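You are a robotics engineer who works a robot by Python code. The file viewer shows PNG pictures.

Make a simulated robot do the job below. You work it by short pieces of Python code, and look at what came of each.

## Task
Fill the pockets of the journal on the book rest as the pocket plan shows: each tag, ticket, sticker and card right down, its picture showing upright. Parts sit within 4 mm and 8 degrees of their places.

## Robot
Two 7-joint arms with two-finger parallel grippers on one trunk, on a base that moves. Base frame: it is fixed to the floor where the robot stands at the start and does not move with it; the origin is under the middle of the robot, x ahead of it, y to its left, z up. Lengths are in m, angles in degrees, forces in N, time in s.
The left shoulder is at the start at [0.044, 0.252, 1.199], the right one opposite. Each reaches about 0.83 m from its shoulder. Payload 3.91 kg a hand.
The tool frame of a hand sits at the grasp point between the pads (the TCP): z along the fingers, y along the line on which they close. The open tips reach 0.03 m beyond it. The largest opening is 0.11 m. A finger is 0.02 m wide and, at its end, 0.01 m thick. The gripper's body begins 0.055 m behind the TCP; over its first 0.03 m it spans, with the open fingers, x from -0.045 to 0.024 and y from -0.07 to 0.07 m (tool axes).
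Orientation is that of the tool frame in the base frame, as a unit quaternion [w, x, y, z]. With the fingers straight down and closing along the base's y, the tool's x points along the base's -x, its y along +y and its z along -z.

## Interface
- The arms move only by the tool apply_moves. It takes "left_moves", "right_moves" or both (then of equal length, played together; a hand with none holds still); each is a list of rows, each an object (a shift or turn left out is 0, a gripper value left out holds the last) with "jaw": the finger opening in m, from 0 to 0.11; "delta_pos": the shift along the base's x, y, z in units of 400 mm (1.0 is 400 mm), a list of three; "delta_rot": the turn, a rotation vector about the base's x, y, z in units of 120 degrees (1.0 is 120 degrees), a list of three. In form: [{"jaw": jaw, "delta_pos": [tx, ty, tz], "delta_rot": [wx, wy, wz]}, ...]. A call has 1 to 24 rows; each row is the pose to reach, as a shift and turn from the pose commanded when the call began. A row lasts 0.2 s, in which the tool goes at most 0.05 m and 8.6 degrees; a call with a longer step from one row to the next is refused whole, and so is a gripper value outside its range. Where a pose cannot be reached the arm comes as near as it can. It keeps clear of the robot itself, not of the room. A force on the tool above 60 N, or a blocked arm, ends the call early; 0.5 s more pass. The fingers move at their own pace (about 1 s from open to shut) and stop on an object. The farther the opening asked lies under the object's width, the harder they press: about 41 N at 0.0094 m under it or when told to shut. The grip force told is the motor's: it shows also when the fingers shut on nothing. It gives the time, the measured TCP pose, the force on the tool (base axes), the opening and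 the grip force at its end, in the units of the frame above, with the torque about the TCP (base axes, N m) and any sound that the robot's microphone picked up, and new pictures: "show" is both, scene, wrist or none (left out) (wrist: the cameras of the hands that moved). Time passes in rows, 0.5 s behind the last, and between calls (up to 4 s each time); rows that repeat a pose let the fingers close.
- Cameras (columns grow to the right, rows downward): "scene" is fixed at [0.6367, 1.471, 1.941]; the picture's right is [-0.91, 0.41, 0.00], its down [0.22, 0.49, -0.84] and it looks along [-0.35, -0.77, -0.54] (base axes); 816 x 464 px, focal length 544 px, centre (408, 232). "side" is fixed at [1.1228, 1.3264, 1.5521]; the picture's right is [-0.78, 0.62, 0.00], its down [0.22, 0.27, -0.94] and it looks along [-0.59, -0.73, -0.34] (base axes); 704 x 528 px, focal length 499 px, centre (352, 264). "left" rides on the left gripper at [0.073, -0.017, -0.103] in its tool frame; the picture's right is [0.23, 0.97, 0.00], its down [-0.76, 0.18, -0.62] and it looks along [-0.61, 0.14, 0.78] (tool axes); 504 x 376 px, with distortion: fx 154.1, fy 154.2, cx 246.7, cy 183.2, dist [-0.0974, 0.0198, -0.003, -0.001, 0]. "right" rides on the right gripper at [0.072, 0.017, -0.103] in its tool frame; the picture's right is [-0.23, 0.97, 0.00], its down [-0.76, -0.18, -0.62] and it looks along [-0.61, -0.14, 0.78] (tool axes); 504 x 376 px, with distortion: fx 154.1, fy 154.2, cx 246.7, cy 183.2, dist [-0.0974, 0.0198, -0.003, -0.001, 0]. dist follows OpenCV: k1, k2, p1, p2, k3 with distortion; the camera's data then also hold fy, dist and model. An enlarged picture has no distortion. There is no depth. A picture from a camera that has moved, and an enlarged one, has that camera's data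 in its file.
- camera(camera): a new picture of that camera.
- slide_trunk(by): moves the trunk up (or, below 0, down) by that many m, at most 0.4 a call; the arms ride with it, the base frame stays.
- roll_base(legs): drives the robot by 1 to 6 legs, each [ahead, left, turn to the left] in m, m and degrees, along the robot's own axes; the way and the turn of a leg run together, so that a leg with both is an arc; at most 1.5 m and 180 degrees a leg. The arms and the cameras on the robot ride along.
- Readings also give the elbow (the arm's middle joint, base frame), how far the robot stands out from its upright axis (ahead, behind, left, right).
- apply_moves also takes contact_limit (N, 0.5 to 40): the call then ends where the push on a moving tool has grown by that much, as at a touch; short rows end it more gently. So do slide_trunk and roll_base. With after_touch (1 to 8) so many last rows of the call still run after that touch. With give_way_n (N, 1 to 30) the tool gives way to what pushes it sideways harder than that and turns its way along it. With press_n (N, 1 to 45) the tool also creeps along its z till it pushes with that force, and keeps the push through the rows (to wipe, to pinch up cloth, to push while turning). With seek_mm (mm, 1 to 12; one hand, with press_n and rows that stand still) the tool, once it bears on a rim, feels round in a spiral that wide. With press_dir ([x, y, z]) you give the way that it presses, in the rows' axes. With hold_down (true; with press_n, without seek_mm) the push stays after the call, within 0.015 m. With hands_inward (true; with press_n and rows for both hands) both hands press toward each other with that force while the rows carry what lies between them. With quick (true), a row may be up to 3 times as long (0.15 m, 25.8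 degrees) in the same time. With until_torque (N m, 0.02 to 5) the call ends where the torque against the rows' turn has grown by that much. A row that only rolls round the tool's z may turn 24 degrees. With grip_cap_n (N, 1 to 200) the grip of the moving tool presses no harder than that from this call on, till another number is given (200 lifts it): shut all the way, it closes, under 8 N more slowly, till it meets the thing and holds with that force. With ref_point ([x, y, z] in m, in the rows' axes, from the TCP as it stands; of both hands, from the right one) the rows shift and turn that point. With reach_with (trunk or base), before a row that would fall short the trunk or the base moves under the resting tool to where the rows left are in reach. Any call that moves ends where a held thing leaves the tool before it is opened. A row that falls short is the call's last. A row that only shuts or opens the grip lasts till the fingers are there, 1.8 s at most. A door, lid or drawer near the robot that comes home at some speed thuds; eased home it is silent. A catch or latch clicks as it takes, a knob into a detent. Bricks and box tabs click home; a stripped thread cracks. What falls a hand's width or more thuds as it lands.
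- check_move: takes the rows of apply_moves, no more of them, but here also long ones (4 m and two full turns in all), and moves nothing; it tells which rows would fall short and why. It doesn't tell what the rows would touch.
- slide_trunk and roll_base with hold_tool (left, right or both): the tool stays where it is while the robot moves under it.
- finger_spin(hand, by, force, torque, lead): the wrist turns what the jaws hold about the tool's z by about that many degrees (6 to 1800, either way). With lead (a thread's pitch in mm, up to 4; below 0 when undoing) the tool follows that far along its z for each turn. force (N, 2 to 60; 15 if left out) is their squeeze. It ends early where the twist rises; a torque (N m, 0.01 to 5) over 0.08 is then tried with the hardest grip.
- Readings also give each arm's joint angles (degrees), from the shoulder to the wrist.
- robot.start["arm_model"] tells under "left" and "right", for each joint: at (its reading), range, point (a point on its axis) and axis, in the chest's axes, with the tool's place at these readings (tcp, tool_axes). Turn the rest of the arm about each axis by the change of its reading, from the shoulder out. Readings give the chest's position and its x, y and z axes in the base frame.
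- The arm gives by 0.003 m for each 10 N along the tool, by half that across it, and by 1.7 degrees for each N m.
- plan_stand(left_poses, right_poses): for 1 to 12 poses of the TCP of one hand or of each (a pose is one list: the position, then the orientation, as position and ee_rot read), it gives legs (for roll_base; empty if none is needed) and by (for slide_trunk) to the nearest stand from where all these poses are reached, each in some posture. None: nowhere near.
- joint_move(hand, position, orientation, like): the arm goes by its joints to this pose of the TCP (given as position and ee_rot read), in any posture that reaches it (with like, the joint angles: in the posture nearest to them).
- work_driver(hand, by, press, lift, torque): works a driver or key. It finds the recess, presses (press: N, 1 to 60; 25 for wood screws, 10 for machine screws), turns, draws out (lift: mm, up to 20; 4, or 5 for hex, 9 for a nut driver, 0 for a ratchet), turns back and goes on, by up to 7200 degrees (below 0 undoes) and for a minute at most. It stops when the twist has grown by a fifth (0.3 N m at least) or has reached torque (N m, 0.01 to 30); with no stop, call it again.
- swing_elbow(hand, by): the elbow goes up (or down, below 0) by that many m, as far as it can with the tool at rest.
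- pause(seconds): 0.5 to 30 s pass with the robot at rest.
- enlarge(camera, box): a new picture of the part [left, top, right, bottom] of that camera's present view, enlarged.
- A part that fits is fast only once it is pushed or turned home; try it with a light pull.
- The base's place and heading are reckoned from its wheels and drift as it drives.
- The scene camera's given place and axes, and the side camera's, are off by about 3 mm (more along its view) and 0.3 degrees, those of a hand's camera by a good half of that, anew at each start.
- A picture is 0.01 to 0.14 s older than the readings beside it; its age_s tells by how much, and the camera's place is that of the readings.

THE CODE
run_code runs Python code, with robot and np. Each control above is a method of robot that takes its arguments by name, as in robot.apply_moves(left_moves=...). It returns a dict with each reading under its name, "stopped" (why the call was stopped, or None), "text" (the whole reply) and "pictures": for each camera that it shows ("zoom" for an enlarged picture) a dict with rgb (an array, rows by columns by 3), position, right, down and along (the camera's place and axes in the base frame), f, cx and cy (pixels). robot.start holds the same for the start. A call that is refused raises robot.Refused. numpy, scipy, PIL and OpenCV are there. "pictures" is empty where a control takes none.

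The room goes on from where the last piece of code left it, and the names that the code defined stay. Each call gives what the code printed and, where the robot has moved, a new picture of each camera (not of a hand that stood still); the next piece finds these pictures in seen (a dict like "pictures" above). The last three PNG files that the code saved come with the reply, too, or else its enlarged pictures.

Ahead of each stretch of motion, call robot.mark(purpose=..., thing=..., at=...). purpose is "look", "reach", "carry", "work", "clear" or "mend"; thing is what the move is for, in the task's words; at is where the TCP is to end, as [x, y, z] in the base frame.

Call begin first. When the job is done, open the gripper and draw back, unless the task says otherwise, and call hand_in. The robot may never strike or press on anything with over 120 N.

Request:
begin()

```text
The code runs in /workdir/runs/start0.
clock: 0.0
left_position: [0.5138, 0.1234, 1.2513]
left_ee_rot: [0.0, 0.0, 1.0, 0.0]
left_contact_force: [-0.3, 0.1, 0.6]
left_wrist_torque: [-0.01, 0.0, 0.0]
left_width: 0.1097
left_gripper_force: 0.1
left_joint angles: [140.2, 22.2, -95.4, 75.2, -64.0, 103.1, -125.2]
left_elbow: [0.3204, 0.3485, 1.3581]
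right_position: [0.2537, -0.1559, 1.2641]
right_ee_rot: [0.0, 0.001, 1.0, 0.0]
right_contact_force: [0.3, 0.2, -0.2]
right_wrist_torque: [0.0, 0.01, 0.01]
right_width: 0.1098
right_gripper_force: 0.1
right_joint angles: [127.6, 34.5, -52.9, 126.2, -46.3, 115.2, -72.9]
right_elbow: [0.3116, -0.4206, 1.3063]
trunk travel left (down, up): [-0.456, 0.058]
robot x, y, heading: [0.0039, -0.0014, -0.4]
stands out: [0.566, 0.28, 0.421, 0.497]
chest position: [0.0258, -0.0007, 1.2062]
chest axes: [[0.9418, 0.0, -0.3362], [0.0, 1.0, 0.0], [0.3362, 0.0, 0.9418]]
at 0 s; pictures: scene, right, left, side
```

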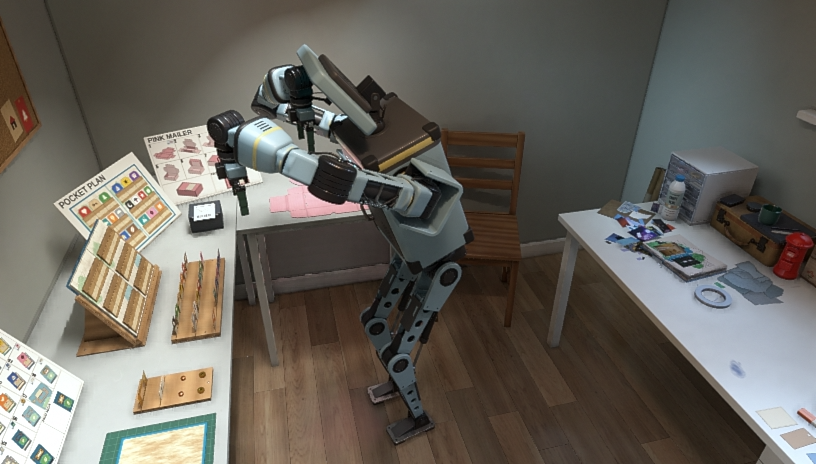

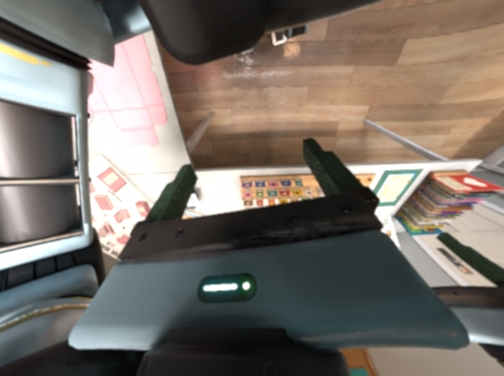

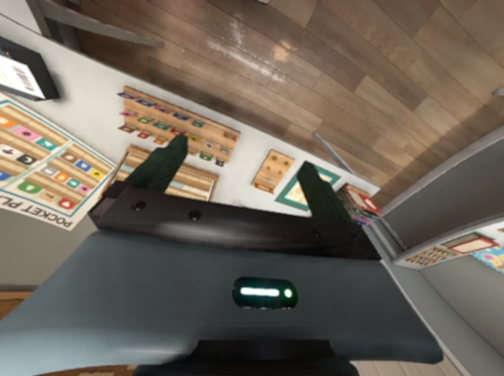

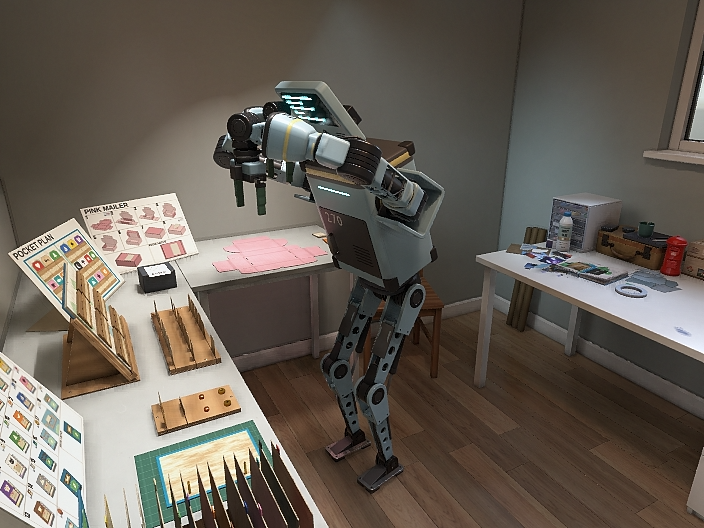

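```python
from PIL import Image
import cv2, os
def save(p,name): Image.fromarray(p['rgb']).save(name)
z1=robot.enlarge(camera='scene',box=[50,145,190,255]); save(z1['pictures']['zoom'],'a.png')
z2=robot.enlarge(camera='scene',box=[60,210,240,360]); save(z2['pictures']['zoom'],'b.png')
z3=robot.enlarge(camera='side',box=[40,250,240,400]); save(z3['pictures']['zoom'],'c.png')
print(z1['text']); print({k:v for k,v in z1['pictures']['zoom'].items() if k!='rgb'}, z1['pictures']['zoom']['rgb'].shape)
print(robot.start.keys()); print(robot.start['arm_model'])
for k,p in robot.start['pictures'].items(): print(k,{a:b for a,b in p.items() if a!='rgb'})
```

```text
4.22 times; it has an f, cx and cy of its own
{'position': array([0.6367, 1.471 , 1.941 ]), 'right': array([-0.9111,  0.4123,  0.    ]), 'down': array([ 0.2205,  0.4874, -0.8449]), 'along': array([-0.3483, -0.7697, -0.535 ]), 'f': 2296.3, 'cx': 1622.8, 'cy': 367.0, 'age_s': 0.058} (464, 816, 3)
dict_keys(['stopped', 'text', 'clock', 'left_position', 'left_ee_rot', 'left_contact_force', 'left_wrist_torque', 'left_width', 'left_gripper_force', 'left_joint angles', 'left_elbow', 'right_position', 'right_ee_rot', 'right_contact_force', 'right_wrist_torque', 'right_width', 'right_gripper_force', 'right_joint angles', 'right_elbow', 'trunk travel left (down, up)', 'robot x, y, heading', 'stands out', 'chest position', 'chest axes', 'pictures', 'arm_model'])
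{'left': {'at': [140.17, 22.19, -95.39, 75.2, -63.99, 103.09, -125.24], 'range': [[-66.0, 170.0], [-23.0, 147.0], [-147.0, 147.0], [2.0, 144.0], [-164.0, 164.0], [-115.0, 115.0], [-172.0, 172.0]], 'point': [[0.02, 0.182, 0.0], [0.02, 0.252, 0.0], [0.0792, 0.2897, 0.071], [0.2268, 0.35, 0.2435], [0.2862, 0.2899, 0.3019], [0.3811, 0.1239, 0.3861], [0.3996, 0.1239, 0.3343]], 'axis': [[0.0, -1.0, 0.0], [-0.7679, 0.0, 0.6405], [-0.5931, -0.3777, -0.7111], [0.7418, 0.087, -0.6649], [-0.4542, 0.7948, -0.4026], [0.7688, 0.578, 0.2737], [-0.3357, 0.0005, 0.942]], 'slides': [False, False, False, False, False, False, False], 'tcp': [0.4449, 0.1238, 0.2071], 'tool_axes': [[-0.942, -0.0011, -0.3357], [-0.0009, 1.0, -0.0008], [0.3357, -0.0005, -0.942]]}, 'right': {'at': [127.6, 34.52, -52.92, 126.16, -46.26, 115.16, -72.95], 'range': [[-66.0, 170.0], [-23.0, 147.0], [-147.0, 147.0], [2.0, 144.0], [-164.0, 164.0], [-115.0, 115.0], [-172.0, 172.0]], 'point': [[0.02, -0.182, 0.0], [0.02, -0.252, 0.0], [0.0852, -0.3086, 0.0502], [0.2369, -0.4209, 0.1899], [0.2139, -0.3379, 0.2461], [0.1318, -0.1572, 0.3112], [0.1503, -0.1572, 0.2594]], 'axis': [[0.0, -1.0, 0.0], [0.6102, 0.0, -0.7922], [0.6527, -0.5667, 0.5027], [-0.7575, -0.4968, 0.4235], [-0.3931, 0.8651, 0.3117], [-0.9003, -0.2932, -0.3217], [0.3363, 0.0007, -0.9417]], 'slides': [False, False, False, False, False, False, False], 'tcp': [0.1957, -0.1571, 0.1323], 'tool_axes': [[-0.9417, 0.0001, -0.3363], [-0.0002, 1.0, 0.0006], [0.3363, 0.0007, -0.9417]]}}
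scene {'position': array([0.6367, 1.471 , 1.941 ]), 'right': array([-0.9111,  0.4123,  0.    ]), 'down': array([ 0.2205,  0.4874, -0.8449]), 'along': array([-0.3483, -0.7697, -0.535 ]), 'f': 544.4, 'cx': 408.0, 'cy': 232.0, 'age_s': 0.058}
right {'position': array([ 0.1825, -0.1416,  1.368 ]), 'right': array([2.263e-01, 9.740e-01, 5.000e-04]), 'down': array([ 0.7612, -0.1772,  0.6238]), 'along': array([ 0.6077, -0.1408, -0.7815]), 'f': 154.1, 'cx': 246.7, 'cy': 183.2, 'fy': 154.2, 'dist': array([-0.0974,  0.0198, -0.003 , -0.001 ,  0.    ]), 'model': 'radial', 'age_s': 0.028}
left {'position': array([0.4399, 0.106 , 1.3537]), 'right': array([-2.272e-01,  9.739e-01,  4.000e-04]), 'down': array([0.7629, 0.1777, 0.6216]), 'along': array([ 0.6053,  0.1415, -0.7833]), 'f': 154.1, 'cx': 246.7, 'cy': 183.2, 'fy': 154.2, 'dist': array([-0.0974,  0.0198, -0.003 , -0.001 ,  0.    ]), 'model': 'radial', 'age_s': 0.021}
side {'position': array([1.1228, 1.3264, 1.5521]), 'right': array([-0.7817,  0.6237,  0.    ]), 'down': array([ 0.2151,  0.2696, -0.9386]), 'along': array([-0.5854, -0.7337, -0.3449]), 'f': 499.4, 'cx': 352.0, 'cy': 264.0, 'age_s': 0.09}
at 0 s; pictures: a.png, b.png, c.png
```

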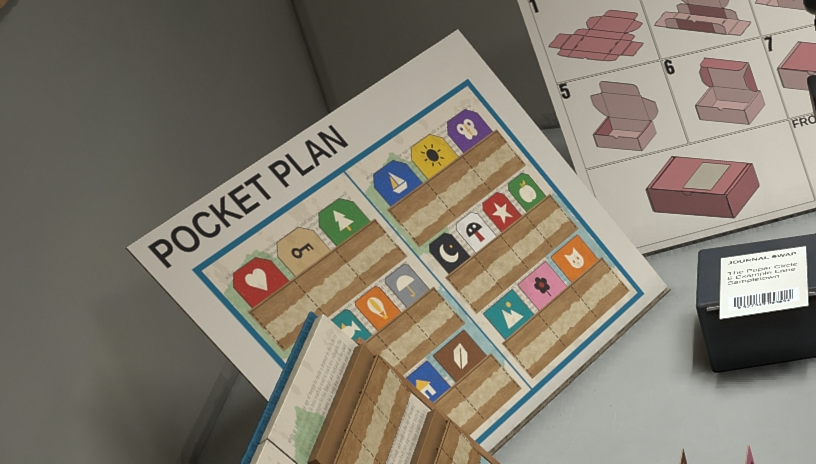

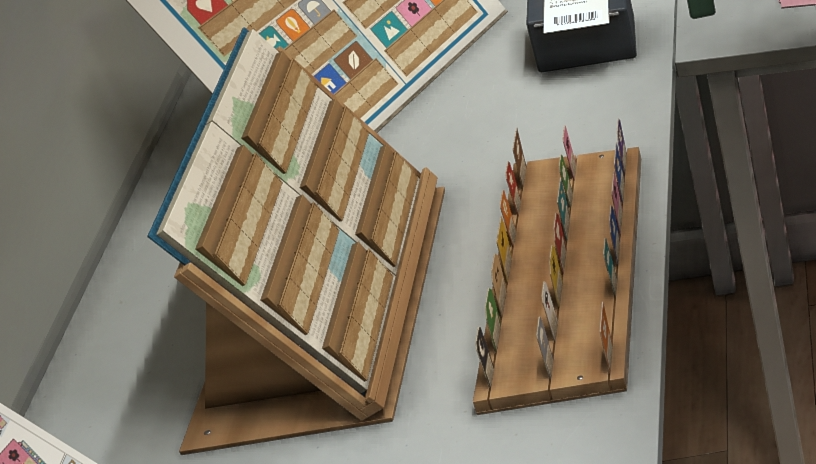

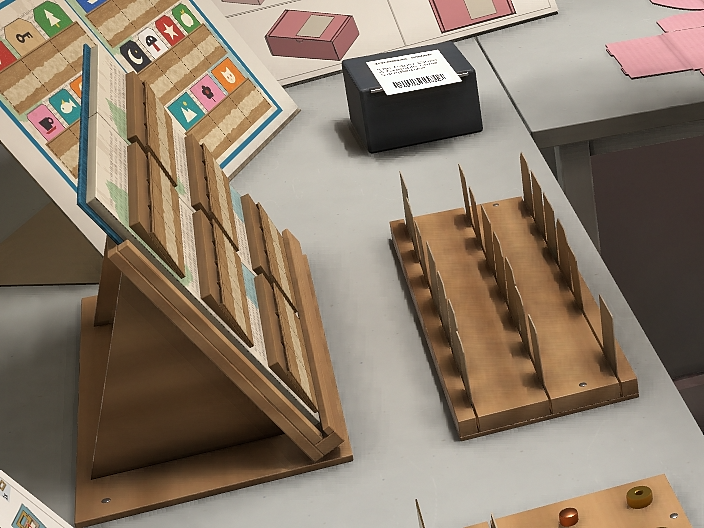

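```python
def zoom(cam,box,name=None):
    r=robot.enlarge(camera=cam,box=[int(b) for b in box]); p=r['pictures']['zoom']
    if name: save(p,name)
    return p
zl1=zoom('left',[105,75,255,190],'a.png')
zl2=zoom('left',[0,85,130,235],'b.png')
zr1=zoom('right',[230,160,340,220],'c.png')
for p in (zl1,zl2,zr1): print({k:v for k,v in p.items() if k!='rgb'}, p['rgb'].shape)
```

```text
{'position': array([0.4399, 0.106 , 1.3537]), 'right': array([-2.272e-01,  9.739e-01,  4.000e-04]), 'down': array([0.7629, 0.1777, 0.6216]), 'along': array([ 0.6053,  0.1415, -0.7833]), 'f': 456.3, 'cx': 471.6, 'cy': 353.2, 'age_s': 0.021} (376, 504, 3)
{'position': array([0.4399, 0.106 , 1.3537]), 'right': array([-2.272e-01,  9.739e-01,  4.000e-04]), 'down': array([0.7629, 0.1777, 0.6216]), 'along': array([ 0.6053,  0.1415, -0.7833]), 'f': 343.5, 'cx': 686.7, 'cy': 243.8, 'age_s': 0.021} (376, 504, 3)
{'position': array([ 0.1825, -0.1416,  1.368 ]), 'right': array([2.263e-01, 9.740e-01, 5.000e-04]), 'down': array([ 0.7612, -0.1772,  0.6238]), 'along': array([ 0.6077, -0.1408, -0.7815]), 'f': 678.1, 'cx': 74.1, 'cy': 155.5, 'age_s': 0.028} (376, 504, 3)
at 0 s; pictures: a.png, b.png, c.png
```

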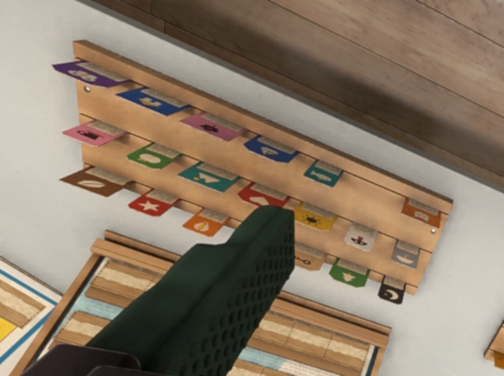

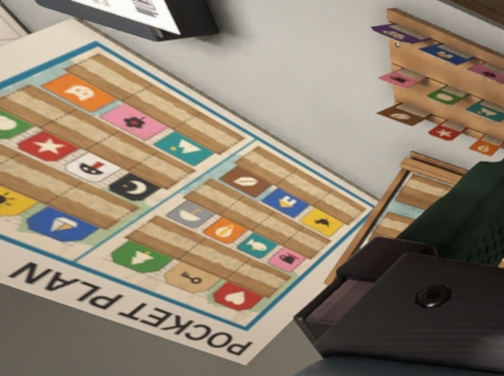

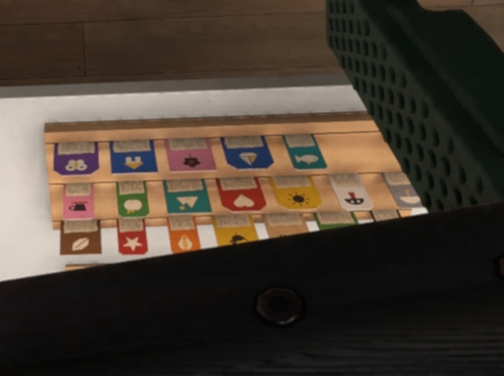

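```python
def up(p,s=2,rot=False):
    im=cv2.resize(p['rgb'],None,fx=s,fy=s,interpolation=cv2.INTER_CUBIC)
    return im[::-1,::-1] if rot else im
za=zoom('right',[236,170,286,207]); zb=zoom('right',[275,170,325,207])
Image.fromarray(np.hstack([up(zb,1.5,True),up(za,1.5,True)])).save('a.png')
zc=zoom('left',[20,140,115,225]); Image.fromarray(up(zc,2,True)).save('b.png')
zd=zoom('side',[8,215,128,305]); save(zd,'c.png')
```

```text
at 0 s; pictures: a.png, b.png, c.png
```

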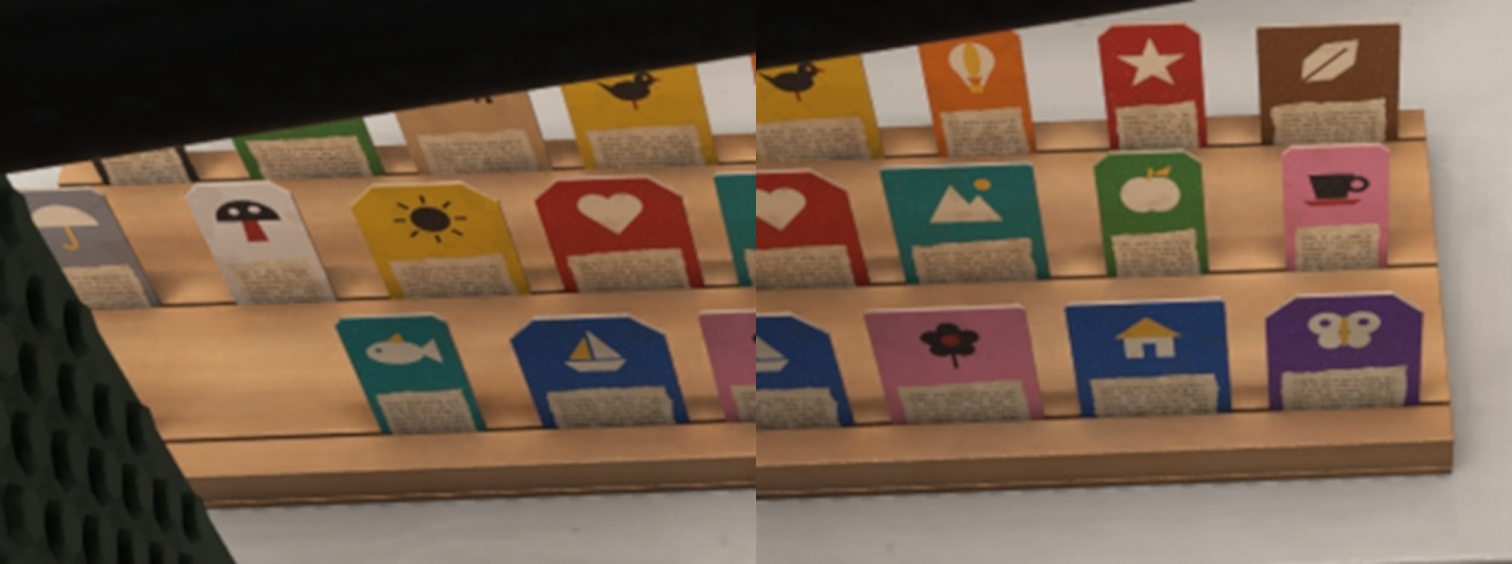

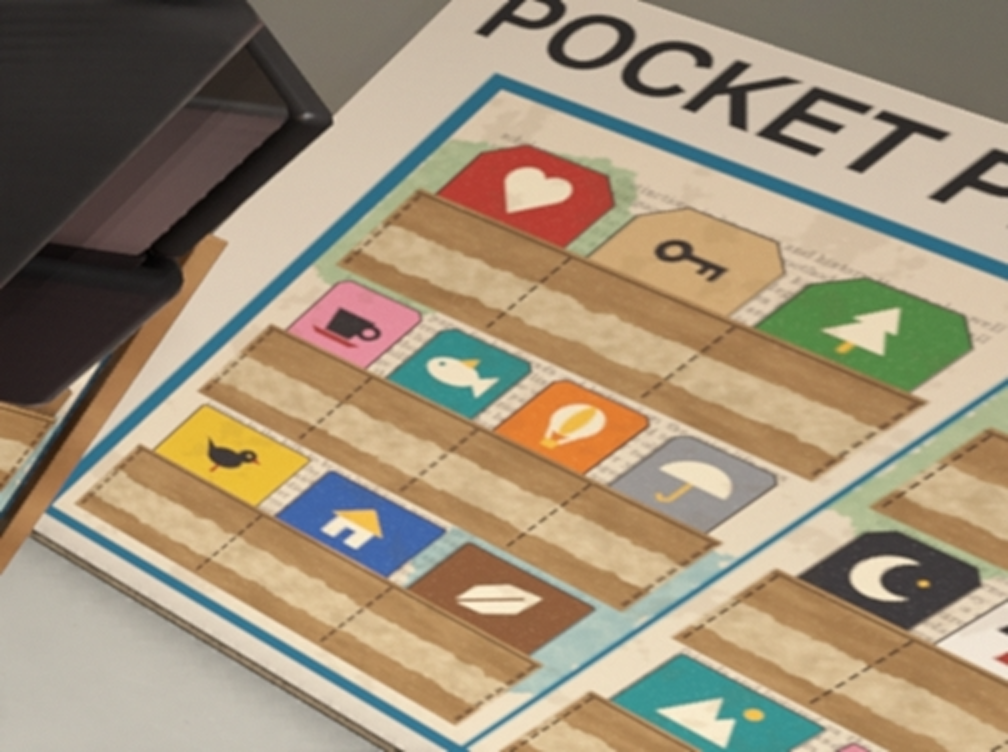

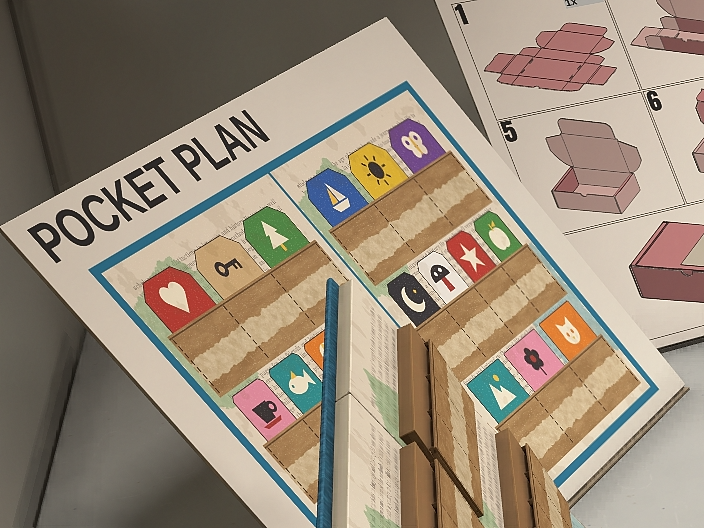

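```python
def ray(p,uv):
    u,v=uv
    if 'dist' in p and p['dist'] is not None:
        K=np.array([[p['f'],0,p['cx']],[0,p.get('fy',p['f']),p['cy']],[0,0,1]])
        xy=cv2.undistortPointsIter(np.array([[[u,v]]],float),K,np.array(p['dist'],float),None,None,(3,100,1e-9))[0,0]
    else: xy=((u-p['cx'])/p['f'],(v-p['cy'])/p['f'])
    d=np.array(p['right'])*xy[0]+np.array(p['down'])*xy[1]+np.array(p['along'])
    return np.array(p['position']),d/np.linalg.norm(d)
def proj(p,X):
    X=np.atleast_2d(X)-p['position']
    c=np.stack([X@p['right'],X@p['down'],X@p['along']],1)
    x=c[:,0]/c[:,2];y=c[:,1]/c[:,2]
    if 'dist' in p:
        k1,k2,p1,p2,k3=p['dist'];r2=x*x+y*y;g=1+k1*r2+k2*r2**2+k3*r2**3
        x,y=x*g+2*p1*x*y+p2*(r2+2*x*x),y*g+p1*(r2+2*y*y)+2*p2*x*y
    return np.stack([x*p['f']+p['cx'],y*p.get('fy',p['f'])+p['cy']],1)
def tri(*obs):
    A=np.zeros((3,3));b=np.zeros(3);rs=[]
    for p,uv in obs:
        o,d=ray(p,uv);M=np.eye(3)-np.outer(d,d);A+=M;b+=M@o;rs.append((o,M))
    X=np.linalg.solve(A,b)
    return X,[round(float(np.linalg.norm(M@(X-o)))*1000,1) for o,M in rs]
def onplane(p,uv,P0,n):
    o,d=ray(p,uv);return o+d*((np.array(P0)-o)@n)/(d@n)
np.set_printoptions(precision=4,suppress=True,linewidth=150)
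sJ1=zoom('scene',[50,212,186,289]); sJ2=zoom('scene',[50,280,186,357])
dJ1=zoom('side',[45,255,162,343]); dJ2=zoom('side',[45,315,162,403])
Image.fromarray(up(sJ1,2)).save('a.png');Image.fromarray(up(sJ2,2)).save('b.png')
print(sJ1['f'],dJ1['f'])
```

```text
3266.3 2996.2
at 0 s; pictures: a.png, b.png
```

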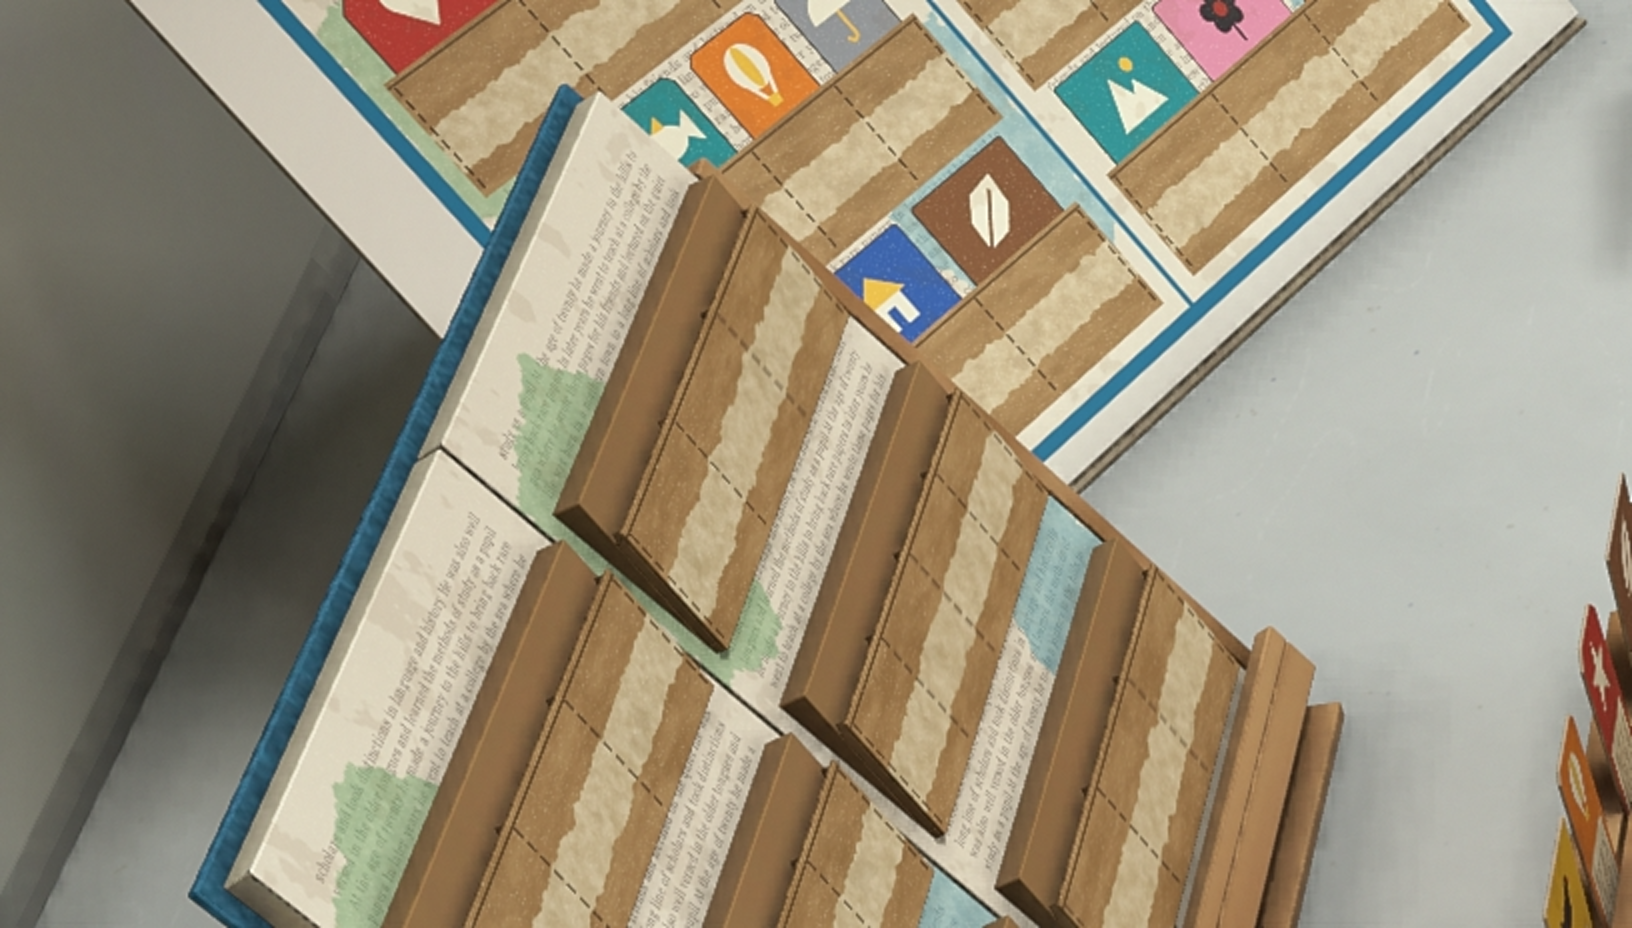

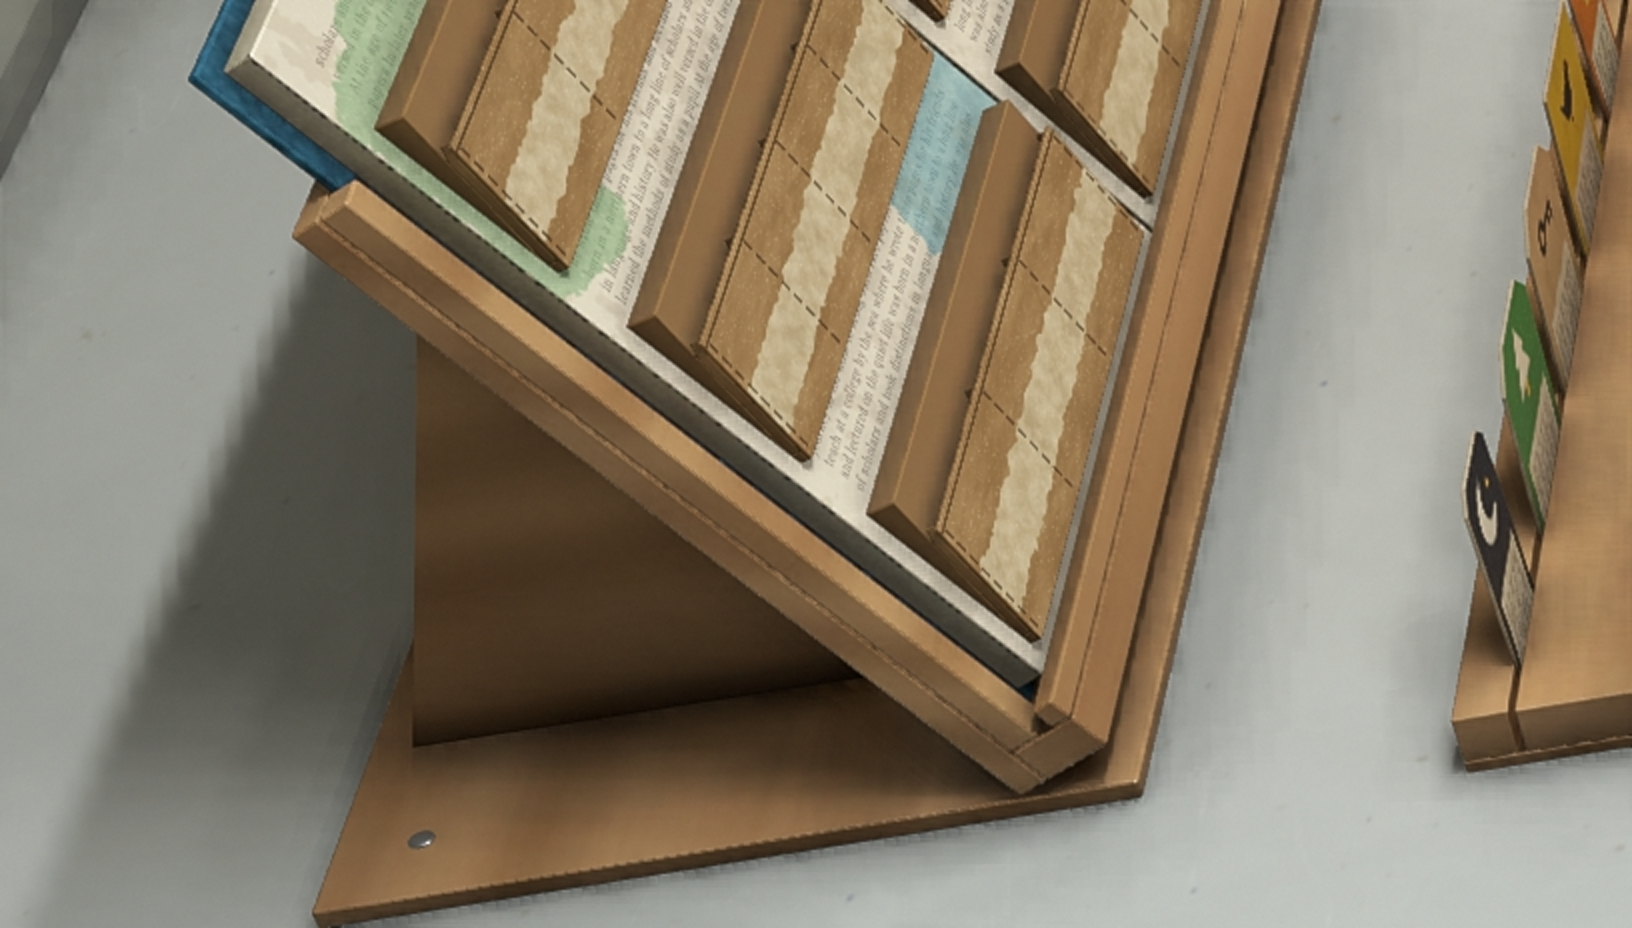

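```python
Image.fromarray(up(dJ1,2)).save('a.png');Image.fromarray(up(dJ2,2)).save('b.png')
```

```text
at 0 s; pictures: a.png, b.png
```

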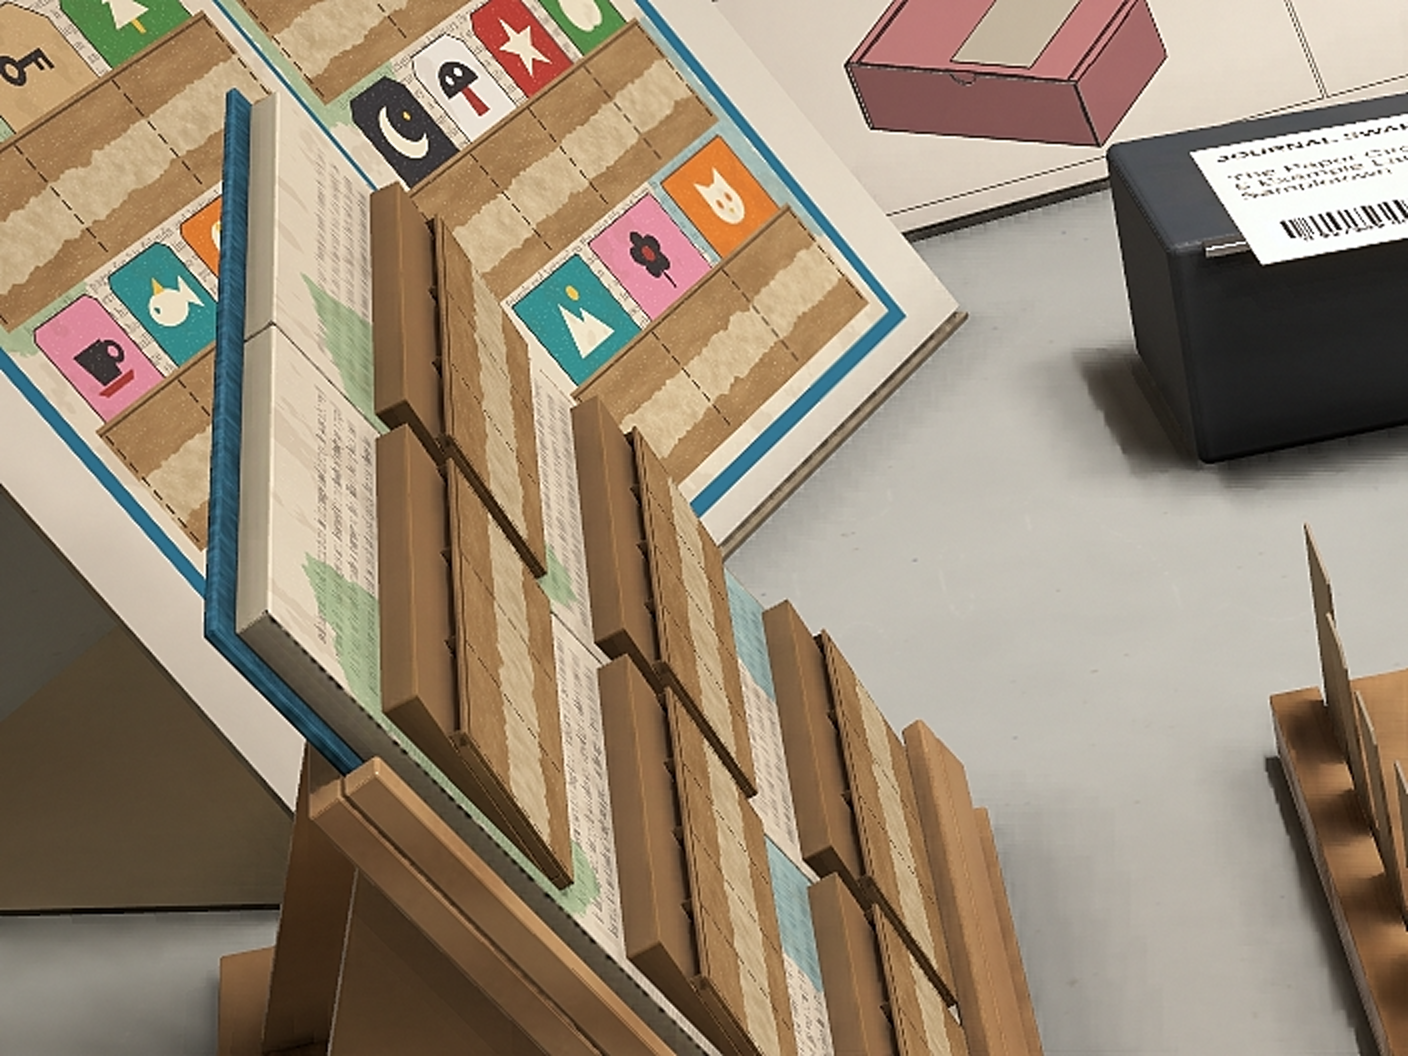

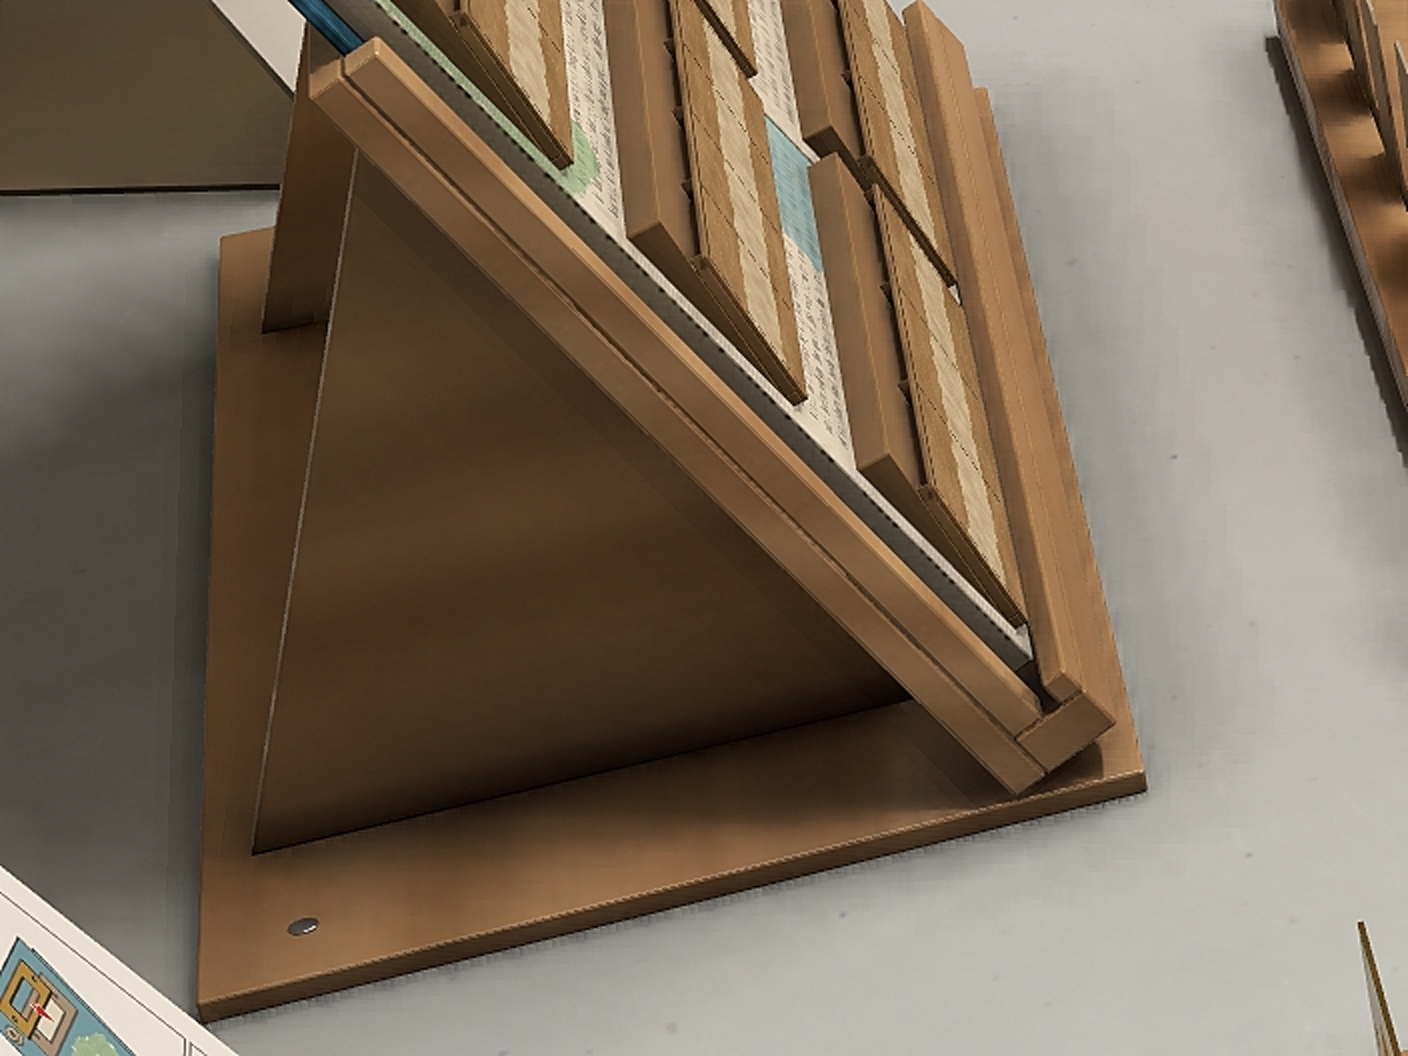

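```python
def h(*a): return tuple(x/2 for x in a)
C={
'pgTL':[(sJ1,h(247,872)),(dJ1,h(267,611))],
'pgTC':[(sJ1,h(442,447)),(dJ1,h(274,323))],
'pgTR':[(sJ1,h(597,93)),(dJ1,h(274,92))],
'r0LL':[(sJ2,h(399,119)),(dJ1,h(415,697))],
'r0LR':[(sJ1,h(567,541)),(dJ1,h(408,424))],
'r0RL':[(sJ1,h(576,503)),(dJ1,h(406,400))],
'r0RR':[(sJ1,h(716,172)),(dJ1,h(397,183))],
'r1LL':[(sJ2,h(653,316)),(dJ1,h(659,942))],
'r1LR':[(sJ1,h(791,733)),(dJ1,h(629,654))],
'r1RL':[(sJ1,h(803,697)),(dJ1,h(626,629))],
'r1RR':[(sJ1,h(918,361)),(dJ1,h(596,395))],
'r2LL':[(sJ2,h(891,503)),(dJ2,h(889,453))],
'r2LR':[(sJ2,h(1008,99)),(dJ1,h(836,873))],
'r2RL':[(sJ1,h(1018,878)),(dJ1,h(832,845))],
'r2RR':[(sJ1,h(1117,536)),(dJ1,h(787,600))],
'f0LLtop':[(sJ2,h(455,149)),(dJ1,h(465,736))],
'f0LLbot':[(sJ2,h(568,262)),(dJ1,h(573,880))],
'f1LLtop':[(sJ2,h(706,346)),(dJ2,h(708,257))],
'f1LLbot':[(sJ2,h(811,455)),(dJ2,h(806,395))],
'f2LLtop':[(sJ2,h(942,532)),(dJ2,h(931,486))],
'f2LLbot':[(sJ2,h(1039,635)),(dJ2,h(1026,620))],
'baseFL':[(sJ2,h(1141,797)),(dJ2,h(1147,791))],
'baseBL':[(sJ2,h(317,926)),(dJ2,h(203,1021))],
'screw':[(sJ2,h(421,840)),(dJ2,h(303,926))],
}
P={}
for k,o in C.items():
    P[k],e=tri(*o); print(k,P[k],e)
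sR1=zoom('scene',[140,235,260,303]); sR2=zoom('scene',[140,285,260,353])
dR=zoom('side',[130,285,250,380])
Image.fromarray(up(sR1,2)).save('a.png');Image.fromarray(up(sR2,2)).save('b.png');Image.fromarray(up(dR,2)).save('c.png')
```

```text
pgTL [0.9793 0.0588 1.0498] [1.2, 1.2]
pgTC [ 0.947  -0.1109  1.0492] [1.5, 1.5]
pgTR [ 0.9163 -0.2792  1.0493] [1.9, 1.9]
r0LL [0.9568 0.0572 1.0236] [1.2, 1.2]
r0LR [ 0.9267 -0.0991  1.0232] [1.3, 1.3]
r0RL [ 0.9244 -0.1139  1.024 ] [1.9, 1.9]
r0RR [ 0.8948 -0.2739  1.022 ] [2.2, 2.2]
r1LL [0.9227 0.0629 0.959 ] [1.1, 1.1]
r1LR [ 0.8932 -0.0911  0.9597] [1.6, 1.6]
r1RL [ 0.8904 -0.1064  0.9596] [1.7, 1.7]
r1RR [ 0.8616 -0.2627  0.9595] [1.9, 1.9]
r2LL [0.8888 0.0696 0.8949] [1.1, 1.1]
r2LR [ 0.8595 -0.0865  0.8943] [1.5, 1.5]
r2RL [ 0.8566 -0.1011  0.8949] [1.6, 1.6]
r2RR [ 0.8273 -0.2588  0.8938] [2.0, 2.0]
f0LLtop [0.9491 0.0559 1.0118] [0.9, 0.9]
f0LLbot [0.9356 0.0587 0.9761] [1.3, 1.3]
f1LLtop [0.9148 0.0635 0.948 ] [0.6, 0.6]
f1LLbot [0.9019 0.0659 0.9118] [0.8, 0.8]
f2LLtop [0.8813 0.0687 0.8829] [0.3, 0.3]
f2LLbot [0.8683 0.0718 0.8467] [1.1, 1.1]
baseFL [0.8552 0.097  0.8105] [0.9, 0.9]
baseBL [1.0341 0.066  0.8129] [1.0, 1.0]
screw [1.0116 0.0497 0.8173] [0.8, 0.8]
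at 0 s; pictures: a.png, b.png, c.png
```

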